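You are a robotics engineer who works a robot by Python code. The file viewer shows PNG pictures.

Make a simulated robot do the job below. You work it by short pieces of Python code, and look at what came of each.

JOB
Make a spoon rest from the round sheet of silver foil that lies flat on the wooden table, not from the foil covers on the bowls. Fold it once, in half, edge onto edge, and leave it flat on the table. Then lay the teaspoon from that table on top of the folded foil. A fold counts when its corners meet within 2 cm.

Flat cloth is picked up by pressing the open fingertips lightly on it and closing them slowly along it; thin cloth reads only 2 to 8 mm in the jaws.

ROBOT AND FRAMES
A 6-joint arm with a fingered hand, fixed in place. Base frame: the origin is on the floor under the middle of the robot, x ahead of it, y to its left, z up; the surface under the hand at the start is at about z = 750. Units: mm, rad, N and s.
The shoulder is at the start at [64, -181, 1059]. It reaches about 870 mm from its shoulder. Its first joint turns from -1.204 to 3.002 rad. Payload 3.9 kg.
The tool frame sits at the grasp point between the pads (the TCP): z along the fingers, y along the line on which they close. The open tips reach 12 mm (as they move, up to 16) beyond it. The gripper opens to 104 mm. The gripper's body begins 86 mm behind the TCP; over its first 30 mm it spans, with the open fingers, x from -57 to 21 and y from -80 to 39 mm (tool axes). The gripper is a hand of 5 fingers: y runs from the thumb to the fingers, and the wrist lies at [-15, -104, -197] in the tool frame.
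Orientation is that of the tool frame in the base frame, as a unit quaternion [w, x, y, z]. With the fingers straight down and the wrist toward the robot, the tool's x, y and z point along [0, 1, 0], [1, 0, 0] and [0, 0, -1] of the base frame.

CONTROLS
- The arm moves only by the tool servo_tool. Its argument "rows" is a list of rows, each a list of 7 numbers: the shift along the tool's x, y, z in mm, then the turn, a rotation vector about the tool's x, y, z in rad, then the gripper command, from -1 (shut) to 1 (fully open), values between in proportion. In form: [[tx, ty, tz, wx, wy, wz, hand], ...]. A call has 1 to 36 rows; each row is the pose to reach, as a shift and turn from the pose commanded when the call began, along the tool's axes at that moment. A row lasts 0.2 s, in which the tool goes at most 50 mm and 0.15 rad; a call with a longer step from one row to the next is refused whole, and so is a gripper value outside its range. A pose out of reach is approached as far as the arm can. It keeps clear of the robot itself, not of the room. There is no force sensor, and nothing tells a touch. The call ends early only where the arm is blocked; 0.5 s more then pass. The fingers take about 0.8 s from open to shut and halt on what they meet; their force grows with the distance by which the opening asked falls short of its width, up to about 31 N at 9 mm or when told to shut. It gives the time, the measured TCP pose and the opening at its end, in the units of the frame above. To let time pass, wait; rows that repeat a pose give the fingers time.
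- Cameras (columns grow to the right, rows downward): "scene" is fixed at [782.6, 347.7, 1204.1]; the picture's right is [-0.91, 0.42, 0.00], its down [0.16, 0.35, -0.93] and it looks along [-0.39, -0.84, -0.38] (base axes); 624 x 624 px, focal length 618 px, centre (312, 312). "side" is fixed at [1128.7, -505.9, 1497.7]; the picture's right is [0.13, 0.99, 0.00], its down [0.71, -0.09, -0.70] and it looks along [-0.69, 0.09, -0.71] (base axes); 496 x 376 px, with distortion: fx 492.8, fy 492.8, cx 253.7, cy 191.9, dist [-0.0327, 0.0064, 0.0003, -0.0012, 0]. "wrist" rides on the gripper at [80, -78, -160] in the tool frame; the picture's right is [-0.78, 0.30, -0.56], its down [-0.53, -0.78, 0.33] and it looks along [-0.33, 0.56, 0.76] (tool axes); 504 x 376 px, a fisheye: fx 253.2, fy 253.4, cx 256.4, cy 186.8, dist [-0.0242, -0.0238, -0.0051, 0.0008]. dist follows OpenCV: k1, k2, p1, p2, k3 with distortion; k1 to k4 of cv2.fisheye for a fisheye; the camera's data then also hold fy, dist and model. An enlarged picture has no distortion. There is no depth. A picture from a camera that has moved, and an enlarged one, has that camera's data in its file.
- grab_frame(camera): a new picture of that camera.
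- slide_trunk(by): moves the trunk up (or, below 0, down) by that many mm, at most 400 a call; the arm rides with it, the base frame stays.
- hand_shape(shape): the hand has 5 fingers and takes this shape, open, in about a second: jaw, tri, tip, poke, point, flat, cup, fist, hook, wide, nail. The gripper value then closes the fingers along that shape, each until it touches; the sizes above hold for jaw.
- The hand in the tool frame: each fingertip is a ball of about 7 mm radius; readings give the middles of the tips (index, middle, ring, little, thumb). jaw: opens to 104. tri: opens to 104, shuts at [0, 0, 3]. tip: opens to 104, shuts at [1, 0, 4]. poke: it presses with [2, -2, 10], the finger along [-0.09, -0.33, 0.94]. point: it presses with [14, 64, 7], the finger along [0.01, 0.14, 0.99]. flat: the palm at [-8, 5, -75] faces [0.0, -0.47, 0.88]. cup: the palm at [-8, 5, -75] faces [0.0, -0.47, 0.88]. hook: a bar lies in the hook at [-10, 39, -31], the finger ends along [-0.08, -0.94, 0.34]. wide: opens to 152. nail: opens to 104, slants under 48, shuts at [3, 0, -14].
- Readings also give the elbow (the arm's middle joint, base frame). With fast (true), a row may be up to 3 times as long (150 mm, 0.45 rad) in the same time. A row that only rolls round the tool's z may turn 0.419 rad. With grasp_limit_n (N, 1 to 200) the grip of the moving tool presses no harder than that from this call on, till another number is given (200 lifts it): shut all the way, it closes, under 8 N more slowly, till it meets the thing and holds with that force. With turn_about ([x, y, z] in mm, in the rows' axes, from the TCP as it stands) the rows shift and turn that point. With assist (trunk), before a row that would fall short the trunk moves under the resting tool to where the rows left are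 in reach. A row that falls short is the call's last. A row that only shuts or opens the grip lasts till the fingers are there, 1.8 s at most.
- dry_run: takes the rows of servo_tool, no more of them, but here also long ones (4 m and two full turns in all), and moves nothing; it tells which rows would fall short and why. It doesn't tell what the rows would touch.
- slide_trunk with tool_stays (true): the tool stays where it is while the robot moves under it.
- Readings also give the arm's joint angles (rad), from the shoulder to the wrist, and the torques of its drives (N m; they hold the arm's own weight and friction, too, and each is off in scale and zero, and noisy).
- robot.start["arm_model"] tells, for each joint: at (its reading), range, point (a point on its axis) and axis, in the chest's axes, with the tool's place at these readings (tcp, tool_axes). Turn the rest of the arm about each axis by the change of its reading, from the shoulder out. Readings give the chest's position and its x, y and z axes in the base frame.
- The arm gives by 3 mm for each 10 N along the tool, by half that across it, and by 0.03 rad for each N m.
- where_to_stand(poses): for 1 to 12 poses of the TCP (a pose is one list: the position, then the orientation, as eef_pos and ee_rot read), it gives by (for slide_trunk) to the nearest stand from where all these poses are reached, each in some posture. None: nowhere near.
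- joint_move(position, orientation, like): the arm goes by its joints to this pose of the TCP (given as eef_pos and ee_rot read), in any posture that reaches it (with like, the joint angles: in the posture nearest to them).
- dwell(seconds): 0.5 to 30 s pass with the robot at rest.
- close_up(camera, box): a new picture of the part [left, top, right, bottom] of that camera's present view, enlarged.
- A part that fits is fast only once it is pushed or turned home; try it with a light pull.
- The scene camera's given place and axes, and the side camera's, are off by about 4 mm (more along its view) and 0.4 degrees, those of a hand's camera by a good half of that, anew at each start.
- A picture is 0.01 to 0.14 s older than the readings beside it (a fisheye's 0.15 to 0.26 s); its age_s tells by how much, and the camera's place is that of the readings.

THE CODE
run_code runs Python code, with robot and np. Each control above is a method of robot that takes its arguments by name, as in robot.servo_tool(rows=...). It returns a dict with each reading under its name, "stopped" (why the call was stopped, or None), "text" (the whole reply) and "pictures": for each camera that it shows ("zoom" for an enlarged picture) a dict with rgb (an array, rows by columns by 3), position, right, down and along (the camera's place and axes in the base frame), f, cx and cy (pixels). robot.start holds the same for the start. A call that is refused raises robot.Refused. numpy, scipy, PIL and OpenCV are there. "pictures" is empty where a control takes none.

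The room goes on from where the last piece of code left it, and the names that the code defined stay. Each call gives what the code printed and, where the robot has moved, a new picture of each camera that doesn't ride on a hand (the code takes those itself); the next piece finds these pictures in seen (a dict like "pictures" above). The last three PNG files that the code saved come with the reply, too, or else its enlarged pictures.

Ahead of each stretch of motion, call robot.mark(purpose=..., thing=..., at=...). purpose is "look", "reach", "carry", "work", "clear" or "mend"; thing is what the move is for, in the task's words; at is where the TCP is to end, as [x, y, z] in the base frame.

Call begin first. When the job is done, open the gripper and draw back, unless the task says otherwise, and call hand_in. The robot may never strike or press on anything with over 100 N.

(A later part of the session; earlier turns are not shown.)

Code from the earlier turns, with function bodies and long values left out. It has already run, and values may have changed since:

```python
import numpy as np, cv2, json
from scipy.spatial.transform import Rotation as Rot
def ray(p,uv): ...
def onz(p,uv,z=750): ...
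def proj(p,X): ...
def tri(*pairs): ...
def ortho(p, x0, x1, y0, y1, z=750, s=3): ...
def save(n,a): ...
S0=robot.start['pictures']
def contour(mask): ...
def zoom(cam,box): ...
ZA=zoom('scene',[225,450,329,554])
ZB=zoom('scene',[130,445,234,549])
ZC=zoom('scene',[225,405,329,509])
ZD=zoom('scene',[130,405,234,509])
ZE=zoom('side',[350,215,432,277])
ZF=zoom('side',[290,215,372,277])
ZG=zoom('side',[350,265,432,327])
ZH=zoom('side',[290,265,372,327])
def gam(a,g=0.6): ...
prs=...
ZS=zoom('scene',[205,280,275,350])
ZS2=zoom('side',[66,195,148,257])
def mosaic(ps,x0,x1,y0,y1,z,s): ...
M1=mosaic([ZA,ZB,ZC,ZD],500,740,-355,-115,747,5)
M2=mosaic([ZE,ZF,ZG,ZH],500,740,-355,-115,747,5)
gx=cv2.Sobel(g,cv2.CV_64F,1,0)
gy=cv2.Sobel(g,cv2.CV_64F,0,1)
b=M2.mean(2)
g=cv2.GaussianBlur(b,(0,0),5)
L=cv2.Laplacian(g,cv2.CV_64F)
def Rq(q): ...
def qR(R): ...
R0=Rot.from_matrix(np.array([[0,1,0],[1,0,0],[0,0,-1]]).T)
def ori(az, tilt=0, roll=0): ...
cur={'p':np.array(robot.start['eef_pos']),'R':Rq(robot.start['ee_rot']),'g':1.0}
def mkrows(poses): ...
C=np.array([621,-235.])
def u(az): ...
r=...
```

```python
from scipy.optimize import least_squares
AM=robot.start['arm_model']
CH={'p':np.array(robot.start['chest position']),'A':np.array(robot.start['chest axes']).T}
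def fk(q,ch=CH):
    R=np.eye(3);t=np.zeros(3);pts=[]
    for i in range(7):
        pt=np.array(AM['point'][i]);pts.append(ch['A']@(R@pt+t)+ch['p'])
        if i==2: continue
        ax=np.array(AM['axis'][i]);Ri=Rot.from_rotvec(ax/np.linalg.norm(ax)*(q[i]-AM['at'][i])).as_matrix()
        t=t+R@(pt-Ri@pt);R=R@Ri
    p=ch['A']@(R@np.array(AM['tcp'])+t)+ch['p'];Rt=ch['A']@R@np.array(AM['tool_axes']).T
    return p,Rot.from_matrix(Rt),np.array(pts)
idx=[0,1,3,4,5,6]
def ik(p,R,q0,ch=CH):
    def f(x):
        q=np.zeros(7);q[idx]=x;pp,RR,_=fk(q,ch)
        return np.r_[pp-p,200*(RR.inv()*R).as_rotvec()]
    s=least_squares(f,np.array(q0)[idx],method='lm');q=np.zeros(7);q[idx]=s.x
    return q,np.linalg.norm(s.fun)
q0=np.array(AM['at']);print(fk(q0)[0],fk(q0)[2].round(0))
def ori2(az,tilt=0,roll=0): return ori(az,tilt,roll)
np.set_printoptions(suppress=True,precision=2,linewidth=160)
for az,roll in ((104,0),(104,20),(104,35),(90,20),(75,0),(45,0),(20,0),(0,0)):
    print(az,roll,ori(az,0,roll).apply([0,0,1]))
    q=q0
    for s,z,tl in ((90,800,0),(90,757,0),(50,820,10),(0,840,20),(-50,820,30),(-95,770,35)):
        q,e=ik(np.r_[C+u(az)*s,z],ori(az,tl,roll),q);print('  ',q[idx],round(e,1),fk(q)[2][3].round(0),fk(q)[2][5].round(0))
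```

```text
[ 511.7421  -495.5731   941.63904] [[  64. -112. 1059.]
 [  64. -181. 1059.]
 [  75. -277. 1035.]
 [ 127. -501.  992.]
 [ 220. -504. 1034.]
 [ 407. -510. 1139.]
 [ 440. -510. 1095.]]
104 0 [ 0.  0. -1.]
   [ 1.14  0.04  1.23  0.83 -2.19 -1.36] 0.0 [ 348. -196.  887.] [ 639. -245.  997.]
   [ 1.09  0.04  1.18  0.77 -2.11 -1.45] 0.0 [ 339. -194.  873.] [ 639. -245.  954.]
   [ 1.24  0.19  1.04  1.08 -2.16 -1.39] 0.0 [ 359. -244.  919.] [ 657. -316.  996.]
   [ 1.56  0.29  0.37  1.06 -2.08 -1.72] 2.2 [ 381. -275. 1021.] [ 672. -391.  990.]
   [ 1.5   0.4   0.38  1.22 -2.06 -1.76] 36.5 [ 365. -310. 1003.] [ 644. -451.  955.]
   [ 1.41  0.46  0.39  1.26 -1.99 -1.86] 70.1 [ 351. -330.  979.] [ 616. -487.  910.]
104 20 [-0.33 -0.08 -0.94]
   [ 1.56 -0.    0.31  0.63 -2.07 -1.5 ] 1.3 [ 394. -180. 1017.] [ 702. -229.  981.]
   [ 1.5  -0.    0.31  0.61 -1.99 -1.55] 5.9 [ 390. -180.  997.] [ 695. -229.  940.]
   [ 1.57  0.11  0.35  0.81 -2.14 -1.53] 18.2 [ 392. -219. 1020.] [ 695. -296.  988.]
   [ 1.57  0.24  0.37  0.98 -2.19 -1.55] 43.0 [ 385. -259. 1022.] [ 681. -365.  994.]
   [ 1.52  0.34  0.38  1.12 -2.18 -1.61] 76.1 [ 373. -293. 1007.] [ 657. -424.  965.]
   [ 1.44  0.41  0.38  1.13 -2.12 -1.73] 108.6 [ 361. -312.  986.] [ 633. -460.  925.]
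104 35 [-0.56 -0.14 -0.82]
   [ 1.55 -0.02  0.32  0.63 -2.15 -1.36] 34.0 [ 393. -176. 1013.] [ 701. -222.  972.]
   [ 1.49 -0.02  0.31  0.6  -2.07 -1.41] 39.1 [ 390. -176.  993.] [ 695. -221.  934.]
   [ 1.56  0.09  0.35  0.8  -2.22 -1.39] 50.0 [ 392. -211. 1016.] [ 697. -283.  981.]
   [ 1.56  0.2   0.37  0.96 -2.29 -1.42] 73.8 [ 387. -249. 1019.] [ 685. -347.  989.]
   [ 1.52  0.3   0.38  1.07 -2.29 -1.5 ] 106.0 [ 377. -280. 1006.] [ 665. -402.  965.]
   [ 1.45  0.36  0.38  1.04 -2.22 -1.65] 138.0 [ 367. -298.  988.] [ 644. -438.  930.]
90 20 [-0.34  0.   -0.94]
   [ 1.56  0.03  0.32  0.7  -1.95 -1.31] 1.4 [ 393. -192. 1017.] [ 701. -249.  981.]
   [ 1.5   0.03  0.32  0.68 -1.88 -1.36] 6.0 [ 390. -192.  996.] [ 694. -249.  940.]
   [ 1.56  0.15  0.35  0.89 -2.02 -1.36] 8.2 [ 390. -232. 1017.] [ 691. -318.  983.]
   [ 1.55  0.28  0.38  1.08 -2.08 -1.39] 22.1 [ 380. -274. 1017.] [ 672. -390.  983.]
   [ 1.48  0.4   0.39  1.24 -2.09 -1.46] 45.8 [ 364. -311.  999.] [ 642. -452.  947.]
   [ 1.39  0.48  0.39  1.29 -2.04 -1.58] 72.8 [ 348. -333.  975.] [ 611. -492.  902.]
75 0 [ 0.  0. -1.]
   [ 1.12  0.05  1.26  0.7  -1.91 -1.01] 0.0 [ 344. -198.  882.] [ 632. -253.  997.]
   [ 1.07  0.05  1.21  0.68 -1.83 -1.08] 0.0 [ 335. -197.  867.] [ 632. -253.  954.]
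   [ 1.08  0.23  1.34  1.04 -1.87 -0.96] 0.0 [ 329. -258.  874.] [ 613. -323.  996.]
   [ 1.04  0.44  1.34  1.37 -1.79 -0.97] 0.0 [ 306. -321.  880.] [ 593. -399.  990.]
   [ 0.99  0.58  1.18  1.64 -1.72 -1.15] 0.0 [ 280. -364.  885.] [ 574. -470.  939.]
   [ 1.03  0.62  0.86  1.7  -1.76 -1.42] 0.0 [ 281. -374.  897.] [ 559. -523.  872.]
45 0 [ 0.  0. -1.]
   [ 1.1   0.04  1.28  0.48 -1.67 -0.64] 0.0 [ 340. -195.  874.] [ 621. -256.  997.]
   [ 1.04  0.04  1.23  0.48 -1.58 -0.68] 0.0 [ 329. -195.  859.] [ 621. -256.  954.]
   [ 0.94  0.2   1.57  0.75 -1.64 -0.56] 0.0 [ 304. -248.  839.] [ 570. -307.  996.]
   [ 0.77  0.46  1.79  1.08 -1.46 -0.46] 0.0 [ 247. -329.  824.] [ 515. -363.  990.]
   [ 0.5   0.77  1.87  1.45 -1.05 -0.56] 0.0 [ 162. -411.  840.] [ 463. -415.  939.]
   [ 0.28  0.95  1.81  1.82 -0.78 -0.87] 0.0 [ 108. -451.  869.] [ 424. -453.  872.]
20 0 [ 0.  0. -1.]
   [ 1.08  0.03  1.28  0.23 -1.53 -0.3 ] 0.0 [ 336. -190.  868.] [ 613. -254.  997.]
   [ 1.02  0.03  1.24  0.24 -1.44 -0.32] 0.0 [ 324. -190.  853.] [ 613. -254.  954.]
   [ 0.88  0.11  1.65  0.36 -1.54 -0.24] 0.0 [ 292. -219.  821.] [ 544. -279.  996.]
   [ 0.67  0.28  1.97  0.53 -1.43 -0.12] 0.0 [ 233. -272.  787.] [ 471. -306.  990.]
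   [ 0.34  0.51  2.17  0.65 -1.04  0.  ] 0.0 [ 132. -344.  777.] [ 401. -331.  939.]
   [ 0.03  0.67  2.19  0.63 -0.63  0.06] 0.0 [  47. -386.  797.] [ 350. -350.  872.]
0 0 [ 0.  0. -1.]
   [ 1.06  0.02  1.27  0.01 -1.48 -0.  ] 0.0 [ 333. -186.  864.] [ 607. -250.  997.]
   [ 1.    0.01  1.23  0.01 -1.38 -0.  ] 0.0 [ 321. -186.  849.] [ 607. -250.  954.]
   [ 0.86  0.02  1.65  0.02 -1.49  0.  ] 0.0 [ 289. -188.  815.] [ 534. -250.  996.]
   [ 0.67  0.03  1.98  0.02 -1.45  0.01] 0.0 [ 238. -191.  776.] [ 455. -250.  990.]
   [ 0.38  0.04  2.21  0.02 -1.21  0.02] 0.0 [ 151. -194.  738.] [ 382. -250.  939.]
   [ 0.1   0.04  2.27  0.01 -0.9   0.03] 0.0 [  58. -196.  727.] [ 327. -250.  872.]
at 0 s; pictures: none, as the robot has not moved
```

```python
for az,roll in ((104,-15),(104,-25),(104,-35),(100,-20),(90,-15),(90,-25)):
    print(az,roll,ori(az,0,roll).apply([0,0,1]))
    q=q0
    for s,z,tl in ((90,800,0),(90,757,0),(50,820,10),(0,840,20),(-50,820,30),(-95,770,35)):
        q,e=ik(np.r_[C+u(az)*s,z],ori(az,tl,roll),q);print('  ',q[idx],round(e,1),fk(q)[2][3].round(0),fk(q)[2][5].round(0), 'cam',(np.r_[C+u(az)*s,z]+ori(az,tl,roll).apply([80,-78,-160])).round(0))
```

```text
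104 -15 [ 0.25  0.06 -0.97]
   [ 0.98  0.09  1.54  0.9  -2.08 -1.41] 0.0 [ 316. -212.  844.] [ 589. -258.  994.] cam [ 503. -252.  934.]
   [ 0.92  0.08  1.49  0.85 -2.   -1.5 ] 0.0 [ 303. -209.  829.] [ 589. -258.  951.] cam [ 503. -252.  891.]
   [ 1.05  0.27  1.39  1.21 -2.01 -1.39] 0.0 [ 322. -270.  869.] [ 606. -328.  993.] cam [ 518. -312.  938.]
   [ 1.18  0.4   1.09  1.41 -1.99 -1.49] 0.0 [ 333. -310.  911.] [ 625. -404.  987.] cam [ 535. -379.  939.]
   [ 1.47  0.44  0.39  1.32 -1.98 -1.89] 8.2 [ 358. -323.  995.] [ 632. -471.  940.] cam [ 550. -443.  897.]
   [ 1.37  0.51  0.39  1.39 -1.9  -1.97] 42.9 [ 341. -342.  971.] [ 601. -504.  891.] cam [ 563. -492.  835.]
104 -25 [ 0.41  0.1  -0.91]
   [ 0.88  0.13  1.7   0.94 -1.96 -1.47] 0.0 [ 291. -225.  820.] [ 557. -266.  985.] cam [ 482. -257.  911.]
   [ 0.81  0.12  1.65  0.9  -1.89 -1.56] 0.0 [ 276. -221.  806.] [ 557. -266.  942.] cam [ 482. -257.  868.]
   [ 0.93  0.33  1.56  1.28 -1.86 -1.43] 0.0 [ 294. -288.  844.] [ 574. -334.  984.] cam [ 496. -314.  916.]
   [ 1.03  0.47  1.31  1.52 -1.83 -1.51] 0.0 [ 301. -331.  881.] [ 592. -409.  978.] cam [ 512. -377.  918.]
   [ 1.21  0.51  0.8   1.58 -1.88 -1.77] 0.0 [ 323. -343.  928.] [ 610. -478.  928.] cam [ 527. -437.  877.]
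   [ 1.34  0.53  0.39  1.49 -1.85 -2.06] 26.1 [ 334. -350.  964.] [ 590. -514.  875.] cam [ 539. -485.  816.]
104 -35 [ 0.56  0.14 -0.82]
   [-0.73  2.82  1.85  1.33  0.68 -0.38] 0.0 [ 334. -287. 1221.] [ 527. -273.  970.] cam [ 465. -261.  885.]
   [-0.84  2.85  1.81  1.44  0.71 -0.49] 0.0 [ 353. -277. 1192.] [ 527. -273.  927.] cam [ 465. -261.  842.]
   [-0.78  2.64  1.68  1.05  0.87 -0.13] 0.0 [ 322. -342. 1195.] [ 543. -339.  969.] cam [ 478. -313.  890.]
   [-0.87  2.53  1.42  0.94  1.15  0.05] 0.0 [ 318. -371. 1161.] [ 561. -411.  964.] cam [ 493. -372.  893.]
   [-1.15  2.53  1.04  1.05  1.5   0.16] 0.0 [ 334. -373. 1086.] [ 578. -478.  915.] cam [ 507. -428.  855.]
   [-1.64  2.57  0.37  1.36  1.76  0.38] 10.9 [ 323. -361.  955.] [ 577. -522.  855.] cam [ 519. -475.  795.]
100 -20 [ 0.34  0.06 -0.94]
   [ 0.93  0.1   1.63  0.87 -1.99 -1.4 ] 0.0 [ 303. -213.  830.] [ 571. -258.  990.] cam [ 491. -246.  923.]
   [ 0.86  0.09  1.58  0.84 -1.91 -1.48] 0.0 [ 289. -211.  816.] [ 571. -258.  947.] cam [ 491. -246.  880.]
   [ 0.97  0.3   1.52  1.22 -1.89 -1.36] 0.0 [ 304. -278.  850.] [ 583. -329.  989.] cam [ 501. -305.  928.]
   [ 1.05  0.45  1.29  1.48 -1.85 -1.42] 0.0 [ 307. -326.  884.] [ 597. -405.  983.] cam [ 513. -371.  929.]
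   [ 1.2   0.51  0.83  1.57 -1.88 -1.68] 0.0 [ 322. -343.  926.] [ 609. -476.  933.] cam [ 524. -434.  888.]
   [ 1.34  0.53  0.39  1.47 -1.86 -1.99] 23.0 [ 335. -350.  965.] [ 590. -516.  878.] cam [ 533. -484.  826.]
90 -15 [ 0.26 -0.   -0.97]
   [ 0.97  0.06  1.55  0.76 -1.95 -1.27] 0.0 [ 314. -200.  841.] [ 584. -249.  994.] cam [ 502. -223.  934.]
   [ 0.91  0.05  1.51  0.73 -1.87 -1.34] 0.0 [ 300. -199.  826.] [ 584. -249.  951.] cam [ 502. -223.  891.]
   [ 0.98  0.27  1.52  1.12 -1.86 -1.2 ] 0.0 [ 307. -269.  851.] [ 584. -322.  993.] cam [ 502. -285.  938.]
   [ 1.01  0.46  1.39  1.44 -1.78 -1.24] 0.0 [ 298. -328.  874.] [ 584. -400.  987.] cam [ 502. -354.  939.]
   [ 1.05  0.56  1.09  1.64 -1.76 -1.45] 0.0 [ 292. -358.  894.] [ 584. -473.  936.] cam [ 502. -419.  897.]
   [ 1.32  0.55  0.39  1.5  -1.84 -1.89] 2.7 [ 330. -356.  962.] [ 581. -525.  871.] cam [ 502. -471.  835.]
90 -25 [ 0.42 -0.   -0.91]
   [ 0.87  0.06  1.71  0.74 -1.85 -1.34] 0.0 [ 290. -202.  816.] [ 551. -249.  985.] cam [ 481. -223.  911.]
   [ 0.8   0.06  1.66  0.72 -1.77 -1.41] 0.0 [ 274. -201.  802.] [ 551. -249.  942.] cam [ 481. -223.  868.]
   [ 0.86  0.3   1.68  1.12 -1.72 -1.25] 0.0 [ 280. -279.  827.] [ 551. -320.  984.] cam [ 481. -281.  916.]
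   [ 0.88  0.52  1.57  1.47 -1.6  -1.28] 0.0 [ 266. -345.  852.] [ 551. -396.  978.] cam [ 481. -346.  918.]
   [ 0.88  0.63  1.31  1.73 -1.55 -1.48] 0.0 [ 254. -378.  869.] [ 551. -468.  928.] cam [ 481. -408.  877.]
   [ 0.98  0.64  0.91  1.78 -1.64 -1.75] 0.0 [ 270. -379.  889.] [ 551. -522.  862.] cam [ 481. -458.  816.]
at 0 s; pictures: none, as the robot has not moved
```

```python
V=np.array([(775,104),(722,114),(674,108),(620,122),(568,130),(517,140),(468,155),(423,180),(378,198),(334,220),(301,258),(260,285),(232,325),(205,362),(176,402),(152,443),(149,492),(126,535),(111,583),(126,631),(80,690),(107,746),(100,803),(111,846),(146,883),(165,930),(215,962),(258,994),(305,1015),(343,1041),(388,1062),(435,1072),(484,1089),(520,1088),(556,1113),(605,1134),(657,1135),(708,1135),(750,1117),(787,1083),(840,1080),(897,1068),(950,1050),(989,1020),(1018,978),(1044,932),(1086,895),(1099,845),(1108,795),(1116,742),(1133,692),(1118,641),(1124,592),(1097,541),(1092,492),(1101,438),(1114,384),(1079,332),(1022,291),(998,239),(953,214),(923,168),(875,143),(826,119)],float)
m=(M1[...,1]>150)|(M1[...,0]>120)
m=cv2.morphologyEx(m.astype(np.uint8),cv2.MORPH_CLOSE,np.ones((3,3)))
cv2.fillPoly(m,[((V-V.mean(0))*0.985+V.mean(0)).astype(np.int32)],1)
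cc=contour(m).astype(float)
def segd(P,V):
    A=V;B=np.roll(V,-1,0);d=B-A
    t=np.clip(((P[:,None]-A)*d).sum(2)/(d*d).sum(1),0,1)
    D=np.linalg.norm(P[:,None]-(A+t[...,None]*d),axis=2);j=D.argmin(1)
    n=np.stack([d[:,1],-d[:,0]],1)/np.linalg.norm(d,axis=1)[:,None]
    return ((P-A[j])*n[j]).sum(1)
s=least_squares(lambda x:np.r_[segd(cc[::2],x.reshape(-1,2)),0.05*(x-V.ravel())],V.ravel(),loss='soft_l1')
Vf=s.x.reshape(-1,2);print(np.std(segd(cc,Vf)))
W=np.stack([740-Vf[:,1]/5,-115-Vf[:,0]/5],1)
c=W.mean(0);print(c)
ang=np.unwrap(np.arctan2(*(W-c).T[::-1]));rad=np.linalg.norm(W-c,axis=1)
print(np.degrees(ang).round(1));print(np.degrees(np.diff(ang)).round(1));print(rad.round(0))
dev=np.degrees(ang)-np.arange(64)*360/64;print(dev.round(1))
F=np.fft.rfft(dev-dev.mean())/32;print(np.abs(F[:10]),np.degrees(np.angle(F[:10])))
im=np.clip(M1,0,255).astype(np.uint8).copy()
for i,v in enumerate(Vf): cv2.circle(im,tuple(int(a) for a in v),3,(255,0,0),-1);cv2.putText(im,str(i),tuple(int(a) for a in (v-Vf.mean(0))*1.05+Vf.mean(0)),0,0.5,(255,255,0),1)
save('a.png',im)
```

```text
0.5567394440527526
[ 613.76 -238.75]
[-16.5 -11.2  -5.9  -0.    6.   12.   17.7  23.4  29.   35.   40.6  45.8  51.7  57.   62.8  68.   73.5  79.2  84.5  89.9  96.1 102.7 108.3 112.9 117.9 123.4
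 128.3 135.1 140.9 145.7 151.5 157.7 163.3 167.7 172.6 178.4 184.3 189.9 195.1 200.4 206.1 213.1 218.4 223.5 229.3 234.7 240.6 246.1 251.4 257.7 263.2 268.7
 274.5 280.4 286.3 291.7 296.5 303.3 310.  316.  321.3 326.8 332.9 338.3]
[5.4 5.2 5.9 6.1 6.  5.7 5.7 5.6 6.  5.6 5.2 5.9 5.3 5.8 5.2 5.5 5.7 5.3 5.4 6.2 6.5 5.6 4.6 5.  5.6 4.9 6.8 5.8 4.8 5.7 6.2 5.7 4.4 4.9 5.8 5.9 5.6 5.2 5.3
 5.7 7.  5.3 5.1 5.8 5.4 5.9 5.6 5.2 6.3 5.5 5.5 5.8 5.9 5.9 5.4 4.8 6.8 6.8 5.9 5.3 5.5 6.1 5.4]
[110. 105. 105. 102. 101. 101. 100.  98.  99. 100.  98. 100.  99.  99. 100. 101.  98. 101. 102.  99. 109. 105. 109. 110. 107. 109. 104. 102.  99.  99.  98.
  95.  96.  93.  97. 101. 101. 102. 101.  96. 100. 104. 107. 107. 105. 104. 107. 105. 104. 102. 104. 100. 101.  97.  98. 104. 111. 110. 106. 109. 107. 111.
 110. 110.]
[-16.5 -16.8 -17.2 -16.9 -16.5 -16.1 -16.1 -16.  -16.  -15.6 -15.7 -16.1 -15.8 -16.1 -15.9 -16.4 -16.5 -16.4 -16.7 -17.  -16.4 -15.5 -15.5 -16.5 -17.1 -17.2
 -17.9 -16.8 -16.6 -17.4 -17.3 -16.7 -16.7 -17.9 -18.6 -18.5 -18.2 -18.3 -18.7 -19.  -18.9 -17.6 -17.9 -18.3 -18.2 -18.4 -18.2 -18.2 -18.6 -17.9 -18.  -18.2
 -18.  -17.7 -17.4 -17.7 -18.5 -17.4 -16.2 -15.9 -16.2 -16.3 -15.8 -16.1]
[0.   1.21 0.19 0.02 0.26 0.23 0.26 0.21 0.18 0.11] [ 180.    -58.12   57.97   34.59   94.38  130.79   49.45 -177.63  121.63  -29.68]
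at 0 s; pictures: a.png
```

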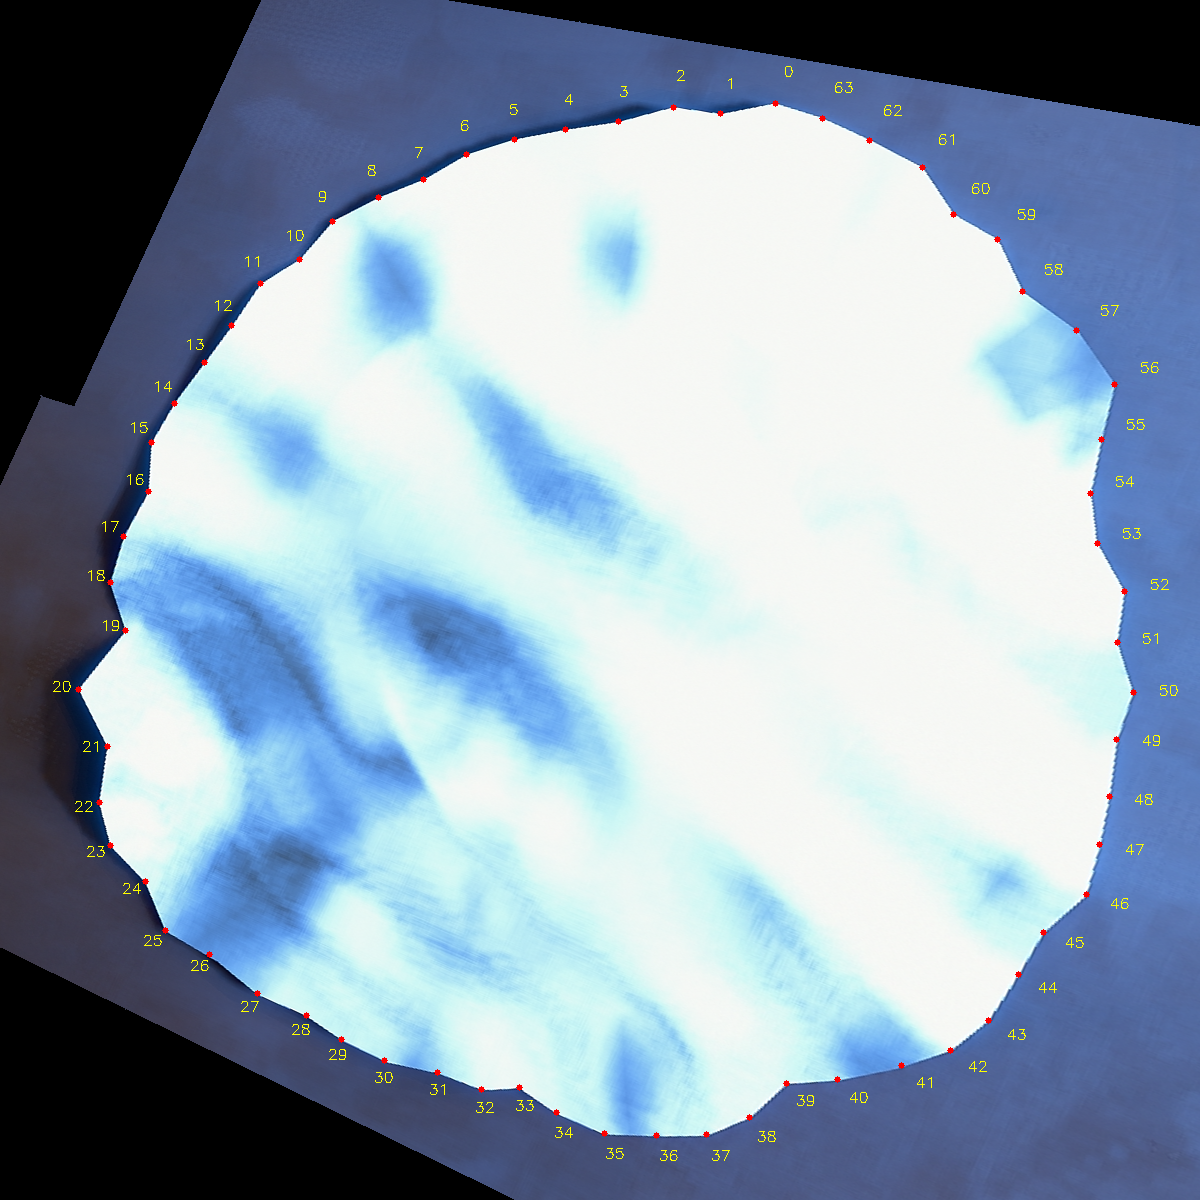

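```python
print('bowl',onz(S0['scene'],[[43,465],[38,540]],800),onz(S0['scene'],[[38,540]],752),onz(S0['side'],[[402,352]],805))
az=0
for tl,roll,yaw in ((25,0,0),(30,0,0),(35,0,0),(35,-10,0),(35,10,0),(35,0,8)):
    ps=[([705,-238,790],ori(0),0),([705,-238,757],ori(0),0),([670,-238,820],ori(0,10),0),([620,-238,840],ori(yaw/2,20,roll/2),0),([570,-238,820],ori(yaw,25,roll),0),([525,-238,770],ori(yaw,tl,roll),-1),([500,-238,800],ori(yaw,tl,roll),-1)]
    r=robot.dry_run(rows=mkrows(ps)); print(tl,roll,yaw,r['text'])
ps=[([457,-705,800],ori(0),0),([457,-705,750],ori(0),0)]
print(robot.dry_run(rows=mkrows(ps))['text'])
```

```text
bowl [[ 814.63 -273.65  800.  ]
 [ 824.57 -155.33  800.  ]] [[ 829.56 -215.08  752.  ]] [[ 818.74 -241.06  805.  ]]
25 0 0 would fall short: row 5, 6, 7 (row 5: the arm would meet the robot's body; short by 3.0 mm and 0.0 rad; another posture of the arm reaches the last pose; with assist the robot looks for a place from which the rows are in reach)
fingertips at the last pose, as now bent (base frame): [[552.0, -231.0, 823.0], [553.0, -248.0, 823.0], [551.0, -265.0, 826.0], [541.0, -280.0, 843.0], [445.0, -237.0, 774.0]]
30 0 0 would fall short: row 5, 6, 7 (row 5: the arm would meet the robot's body; short by 3.0 mm and 0.0 rad; another posture of the arm reaches the last pose; with assist the robot looks for a place from which the rows are in reach)
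fingertips at the last pose, as now bent (base frame): [[549.0, -231.0, 828.0], [551.0, -248.0, 827.0], [549.0, -265.0, 831.0], [538.0, -280.0, 846.0], [448.0, -237.0, 770.0]]
35 0 0 would fall short: row 5, 6, 7 (row 5: the arm would meet the robot's body; short by 3.0 mm and 0.0 rad; another posture of the arm reaches the last pose; with assist the robot looks for a place from which the rows are in reach)
fingertips at the last pose, as now bent (base frame): [[547.0, -231.0, 832.0], [548.0, -248.0, 832.0], [546.0, -265.0, 835.0], [534.0, -280.0, 849.0], [451.0, -237.0, 766.0]]
35 -10 0 would fall short: row 5, 6, 7 (row 5: the arm would meet the robot's body; short by 3.0 mm and 0.0 rad; another posture of the arm reaches the last pose; with assist the robot looks for a place from which the rows are in reach)
fingertips at the last pose, as now bent (base frame): [[548.0, -232.0, 831.0], [547.0, -249.0, 833.0], [543.0, -265.0, 839.0], [529.0, -276.0, 855.0], [451.0, -238.0, 766.0]]
35 10 0 every row is in reach
fingertips at the last pose, as now bent (base frame): [[546.0, -231.0, 833.0], [549.0, -248.0, 830.0], [549.0, -265.0, 831.0], [538.0, -283.0, 843.0], [451.0, -237.0, 766.0]]
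35 0 8 every row is in reach
fingertips at the last pose, as now bent (base frame): [[546.0, -225.0, 832.0], [549.0, -241.0, 832.0], [549.0, -258.0, 835.0], [539.0, -275.0, 849.0], [451.0, -244.0, 766.0]]
would fall short: row 1, 2 (row 1: the arm can't take that pose from this posture; short by 232.0 mm and 0.0 rad; another posture of the arm reaches the last pose; with assist the robot looks for a place from which the rows are in reach)
fingertips at the last pose, as now bent (base frame): [[513.0, -698.0, 748.0], [514.0, -715.0, 747.0], [514.0, -732.0, 751.0], [512.0, -747.0, 770.0], [396.0, -704.0, 749.0]]
at 0 s; pictures: scene, side
```

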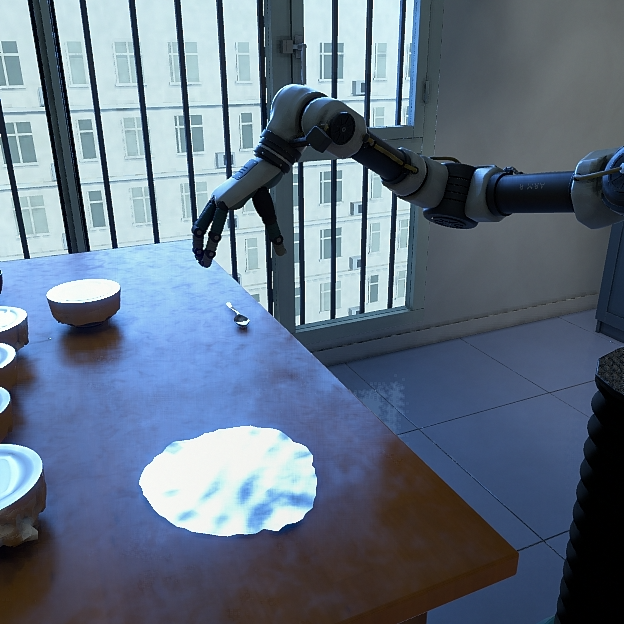

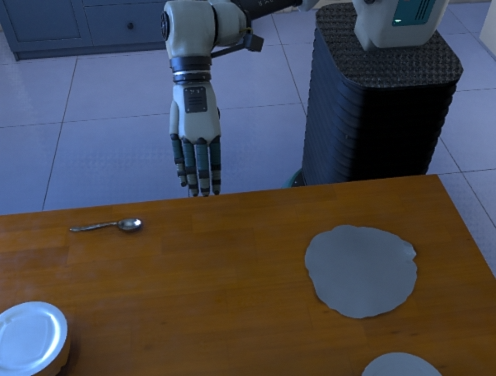

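```python
for nm,a,b in (('handle end',(203,203),(29,207)),('neck',(301,302),(313,172)),('tip',(345,396),(454,168))):
    X,e=tri((ZS,a),(ZS2,b));print(nm,X,np.round(e,1))
def P7(p,R): return [*map(float,p),*qR(R)]
fold=[P7([705,-238,757],ori(0)),P7([620,-238,840],ori(0,20)),P7([570,-238,820],ori(0,25)),P7([525,-238,770],ori(0,35))]
sp=[P7([460,-705,750],ori(0)),P7([460,-705,820],ori(0))]
print(robot.where_to_stand(poses=fold)['text']);print(robot.where_to_stand(poses=sp)['text']);print(robot.where_to_stand(poses=fold+sp)['text'])
for az,tl,roll in ((0,0,0),(0,0,-10),(0,0,10),(-15,0,0),(15,0,0),(0,-10,0)):
    for z in (750,800):
        q,e=ik(np.array([460,-705,z]),ori(az,tl,roll),q0);print(az,tl,roll,z,q[idx],round(e,1))
```

```text
handle end [ 450.03 -787.83  742.  ] [1.7 1.7]
neck [ 458.08 -691.83  754.92] [1.9 1.9]
tip [ 463.1  -645.61  753.54] [0.4 0.4]
by: -100.0
by: None
by: None
0 0 0 750 [ 0.61  1.17  0.95  1.38 -1.14 -0.63] 0.0
0 0 0 800 [ 0.63  1.24  1.02  1.41 -1.2  -0.55] 0.0
0 0 -10 750 [ 0.28  1.29  1.21  1.37 -0.88 -0.43] 0.0
0 0 -10 800 [-0.23  1.76  1.25  2.02 -0.55 -0.49] 0.0
0 0 10 750 [ 1.18  1.04  0.39  1.12 -1.34 -0.92] 3.7
0 0 10 800 [ 1.21  1.07  0.5   1.1  -1.45 -0.82] 0.0
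-15 0 0 750 [ 0.34  1.26  1.17  1.32 -0.94 -0.15] 0.0
-15 0 0 800 [ 0.29  1.39  1.23  1.42 -0.95 -0.09] 0.0
15 0 0 750 [ 1.21  1.02  0.39  1.08 -1.38 -1.22] 1.1
15 0 0 800 [ 1.1   1.08  0.63  1.17 -1.47 -1.04] 0.0
0 -10 0 750 [-1.45  2.21  0.12  3.63 -1.14 -1.07] 0.0
0 -10 0 800 [-1.05  2.17  0.45  3.3  -1.03 -1.04] 0.0
at 0 s; pictures: scene, side
```

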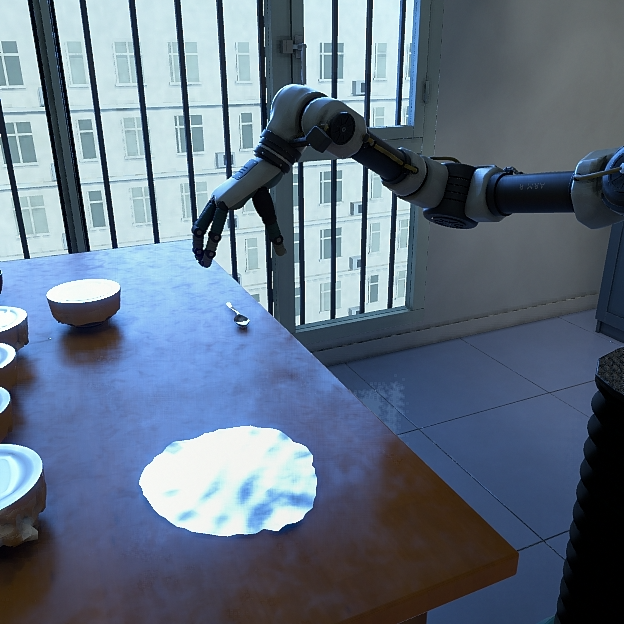

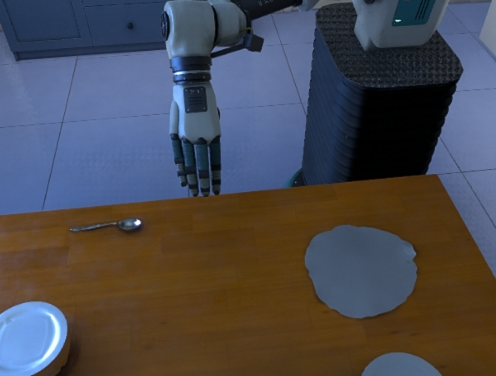

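```python
for z in (750,760,780,800,820,850):
    print(z,robot.where_to_stand(poses=[P7([460,-705,z],ori(0))])['text'], ik(np.array([460,-705,z]),ori(0),q0)[0][idx])
ps=[([560,-400,820],ori(0),0),([520,-550,810],ori(0),0),([490,-650,800],ori(0),0),([460,-705,790],ori(0),0),([460,-705,750],ori(0),0),([460,-705,790],ori(0),0),([520,-550,810],ori(0),0),([570,-240,790],ori(0),0)]
print(robot.dry_run(rows=mkrows(ps))['text'])
q=q0
for p,R,g in ps:
    q,e=ik(np.array(p),R,q);print(p,q[idx],round(e,1))
```

```text
750 by: None [ 0.61  1.17  0.95  1.38 -1.14 -0.63]
760 by: None [ 0.61  1.18  0.97  1.39 -1.15 -0.61]
780 by: -100.0 [ 0.61  1.21  1.    1.4  -1.18 -0.58]
800 by: -100.0 [ 0.63  1.24  1.02  1.41 -1.2  -0.55]
820 by: -100.0 [ 0.65  1.26  1.04  1.4  -1.24 -0.53]
850 by: -100.0 [ 0.72  1.27  1.05  1.37 -1.31 -0.51]
every row is in reach
fingertips at the last pose, as now bent (base frame): [[626.0, -233.0, 788.0], [627.0, -250.0, 787.0], [627.0, -267.0, 791.0], [625.0, -282.0, 810.0], [509.0, -239.0, 789.0]]
[560, -400, 820] [ 0.63  0.71  1.88  0.69 -1.59  0.2 ] 0.0
[520, -550, 810] [ 0.38  1.24  1.64  1.21 -1.12  0.07] 0.0
[490, -650, 800] [ 0.47  1.26  1.28  1.39 -1.12 -0.31] 0.0
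[460, -705, 790] [ 0.62  1.23  1.01  1.4  -1.19 -0.57] 0.0
[460, -705, 750] [ 0.61  1.17  0.95  1.38 -1.14 -0.63] 0.0
[460, -705, 790] [ 0.62  1.23  1.01  1.4  -1.19 -0.57] 0.0
[520, -550, 810] [ 0.38  1.24  1.64  1.21 -1.12  0.07] 0.0
[570, -240, 790] [ 0.68  0.05  1.94  0.05 -1.77  0.02] 0.0
at 0 s; pictures: scene, side
```

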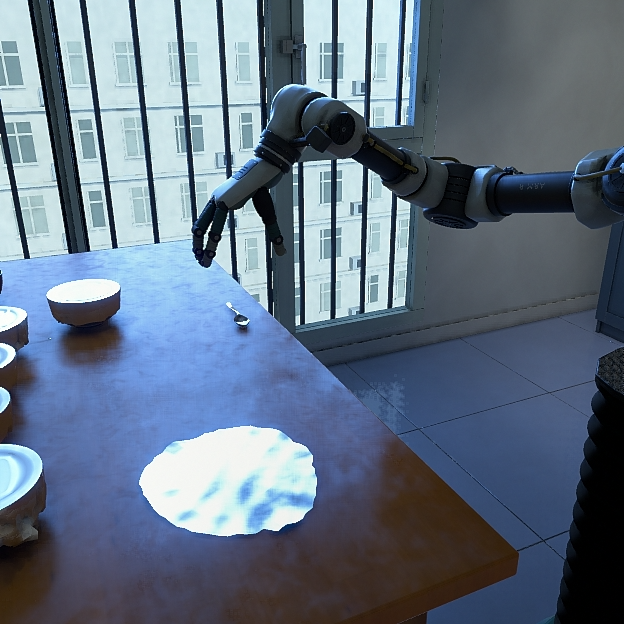

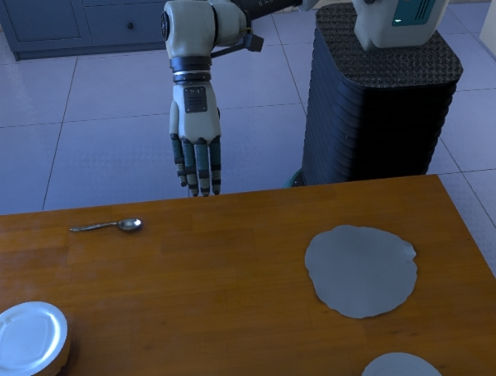

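```python
from scipy.interpolate import CubicSpline
from scipy.spatial.transform import RotationSpline
def path(wps,n,ease=True):
    # smooth path from the commanded pose through waypoints (p,R,g), n rows
    P=np.array([cur['p']]+[np.array(w[0],float) for w in wps]);Rs=Rot.concatenate([cur['R']]+[w[1] for w in wps]);G=np.array([cur['g']]+[w[2] for w in wps])
    d=np.linalg.norm(np.diff(P,axis=0),axis=1)+100*(Rs[:-1].inv()*Rs[1:]).magnitude()+1e-3
    s=np.r_[0,np.cumsum(d)]/d.sum()
    t=np.arange(1,n+1)/n
    if ease: t=0.75*(0.5-0.5*np.cos(np.pi*t))+0.25*t
    t=np.clip(t,0,1)
    pp=CubicSpline(s,P,bc_type='natural')(t)
    from scipy.spatial.transform import Slerp
    rr=Slerp(s,Rs)(np.minimum(t,s[-1]));gg=np.interp(t,s,G)
    return [(pp[i],rr[i],float(gg[i])) for i in range(n)]
LOG=[]
def tips(r): return Rq(r['ee_rot']).apply(np.array(r['fingertips']))+np.array(r['eef_pos'])
def run(poses,**kw):
    r=robot.servo_tool(rows=mkrows(poses),**kw)
    cur['p']=np.array(poses[-1][0],float);cur['R']=poses[-1][1];cur['g']=poses[-1][2]
    LOG.append((dict(cur),{k:v for k,v in r.items() if k!='pictures'}))
    print('stopped',r['stopped'],'t',r['clock'],'pos',r['eef_pos'],'err',np.array(r['eef_pos'])-cur['p'],'roterr',np.degrees((cur['R'].inv()*Rq(r['ee_rot'])).as_rotvec()),'w',r['grip_width'])
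    print(' tips',r['fingertips']);print(' tips base',tips(r)[[0,1,2,4]].round(1).tolist());print(' tq',r['joint torques'],'chest',r['chest position'])
    return r
def dry(poses):
    t=robot.dry_run(rows=mkrows(poses))['text'].split('\n')[0];print(t);return t.startswith('every')
def gv(w): return w/52.-1
def grab(c): return robot.grab_frame(camera=c)['pictures'][c]
ps=path([([660,-300,835],ori(0),gv(45)),([703,-237,782],ori(0),gv(30))],13)
if dry(ps):
    robot.mark(purpose='reach',thing='far edge of the round foil sheet',at=[703,-237,762])
    r=run(ps)
    W1=grab('wrist');save('w.png',cv2.resize(W1['rgb'],None,fx=2,fy=2,interpolation=cv2.INTER_CUBIC))
```

```text
every row is in reach
stopped None t 3.9 pos [701.2, -236.7, 784.4] err [-1.8  0.3  2.4] roterr [0.08 0.08 0.  ] w 30.6
 tips [[5.4, 22.4, 4.2], [-11.2, 22.4, 3.6], [-26.9, 22.4, 0.1], [-42.6, 25.5, -11.5], [-0.2, -22.3, 2.6]]
 tips base [[723.6, -231.3, 780.2], [723.6, -247.9, 780.8], [723.6, -263.6, 784.2], [678.9, -236.9, 781.8]]
 tq [17.47, 1.6, 0.42, 7.16, -0.76, 0.65, -0.22] chest [28.4, -2.4, 1066.0]
at 4 s; pictures: scene, side, w.png
```

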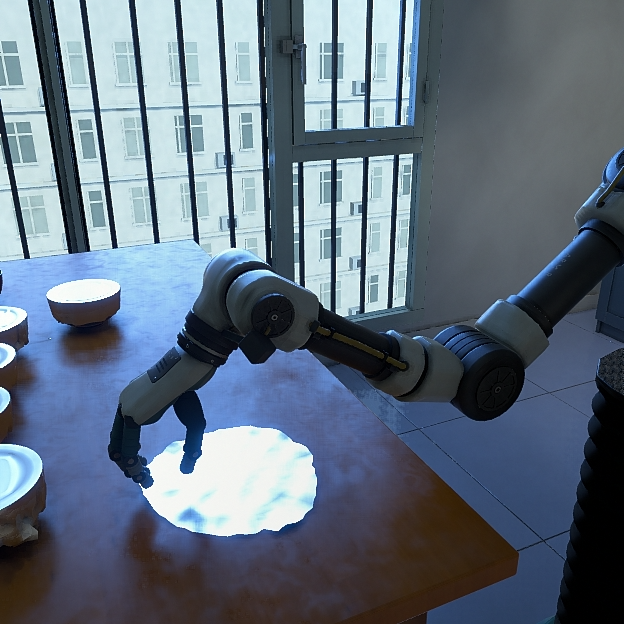

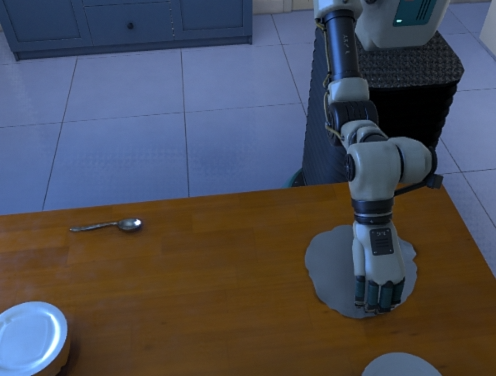

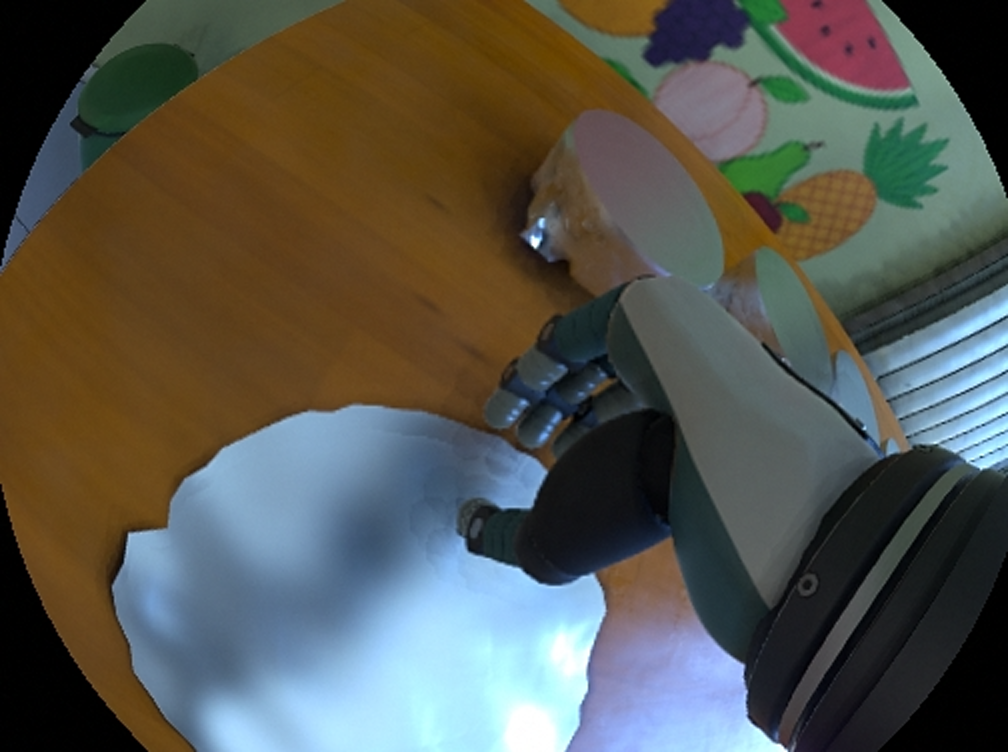

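```python
def mark(p,X,col=(255,0,0),rad=None):
    im=p['rgb'].copy() if isinstance(p,dict) else p
    for x in np.atleast_2d(X):
        uv=proj(p,x)[0];rr=3 if rad is None else int(rad*p['f']/np.dot(x-p['position'],p['along']))
        cv2.circle(im,(int(round(uv[0])),int(round(uv[1]))),rr,col,1)
    return im
T=tips(r)
Za=zoom('scene',[105,405,209,509]);Zb=zoom('side',[340,270,422,332]);Zw=zoom('wrist',[205,160,325,290])
q=dict(Za);q['rgb']=gam(Za['rgb']);save('a.png',mark(q,T,rad=7))
q=dict(Zb);q['rgb']=gam(Zb['rgb']);b=mark(q,T,rad=7)
q=dict(Zw);q['rgb']=gam(Zw['rgb']);c=mark(q,T,rad=7);print(b.shape,c.shape)
save('b.png',cv2.resize(np.hstack([b[:375],c[:375]]),None,fx=1.5,fy=1.5,interpolation=cv2.INTER_CUBIC))
oa=ortho(S0['wrist'],490,750,-365,-105,z=751,s=2.5);ob=ortho(W1,490,750,-365,-105,z=751,s=2.5)
save('o.png',np.hstack([oa,ob]))
```

```text
(375, 496, 3) (504, 504, 3)
at 4 s; pictures: a.png, b.png, o.png
```

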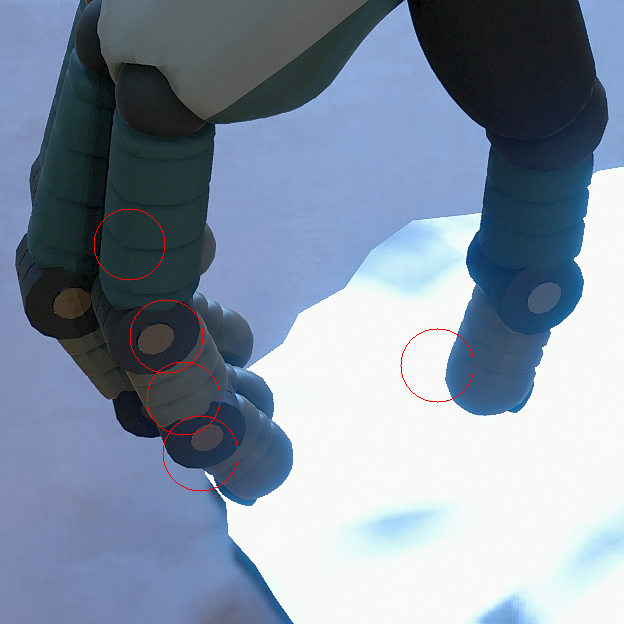

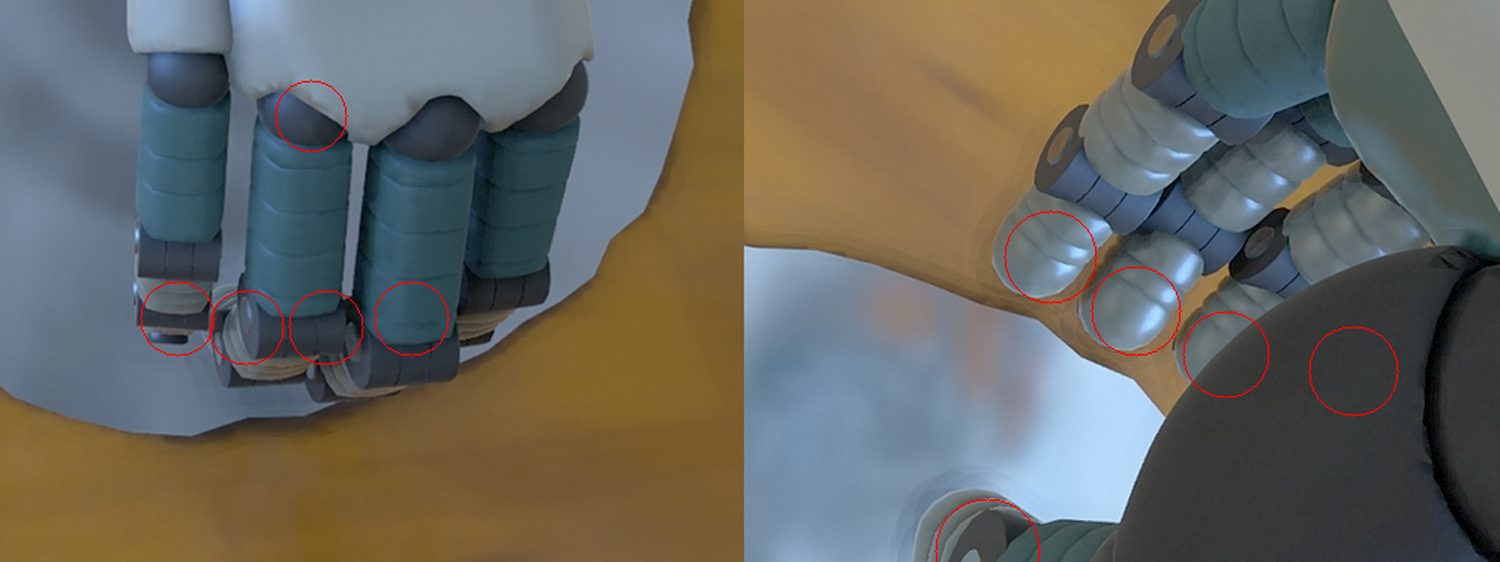

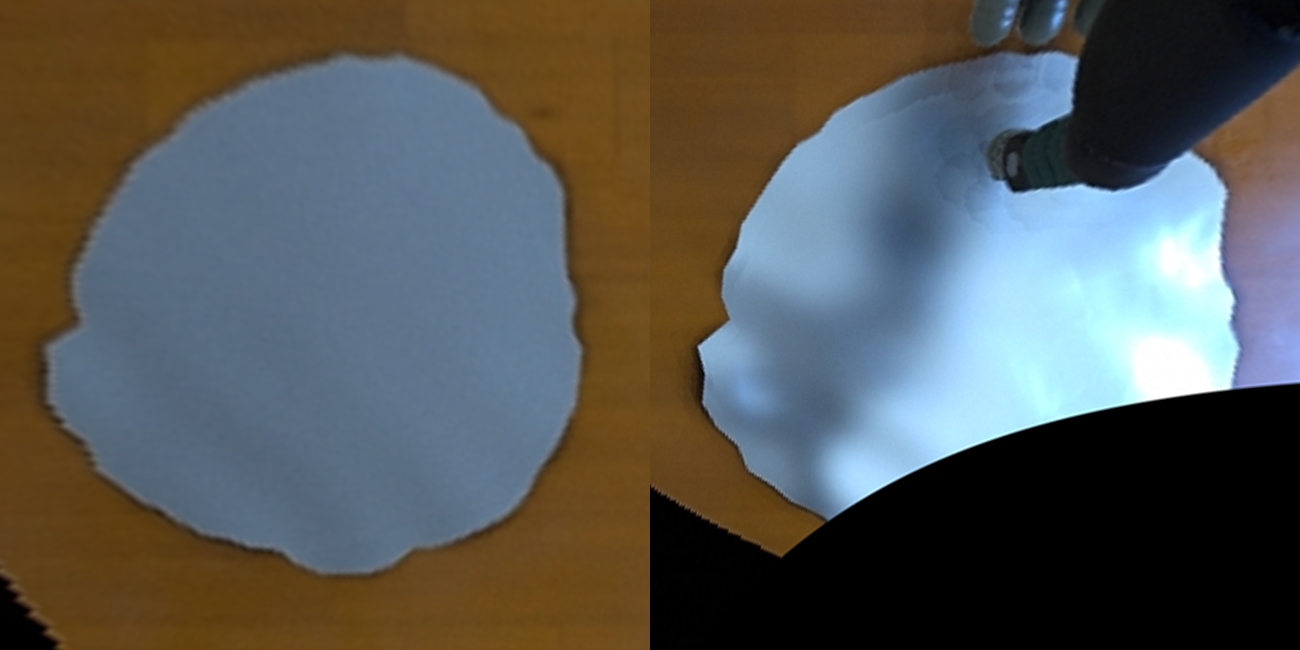

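```python
Zw2=zoom('wrist',[45,190,205,350]);Zw3=zoom('wrist',[160,180,320,340])
save('a.png',cv2.resize(np.hstack([Zw2['rgb'],Zw3['rgb']]),None,fx=1.5,fy=1.5,interpolation=cv2.INTER_CUBIC))
q=dict(Zw);q['rgb']=gam(Zw['rgb']);save('b.png',cv2.resize(q['rgb'],None,fx=2,fy=2,interpolation=cv2.INTER_CUBIC))
save('c.png',gam(np.clip(M2,0,255).astype(np.uint8)))
print({a:b for a,b in Zw2.items() if a!='rgb'})
```

```text
{'position': array([ 623.7, -156.5,  943.3]), 'right': array([ 0.3 , -0.78,  0.56]), 'down': array([-0.78, -0.53, -0.33]), 'along': array([ 0.55, -0.33, -0.76]), 'f': 236.4, 'cx': 506.8, 'cy': -3.1, 'age_s': 0.203}
at 4 s; pictures: a.png, b.png, c.png
```

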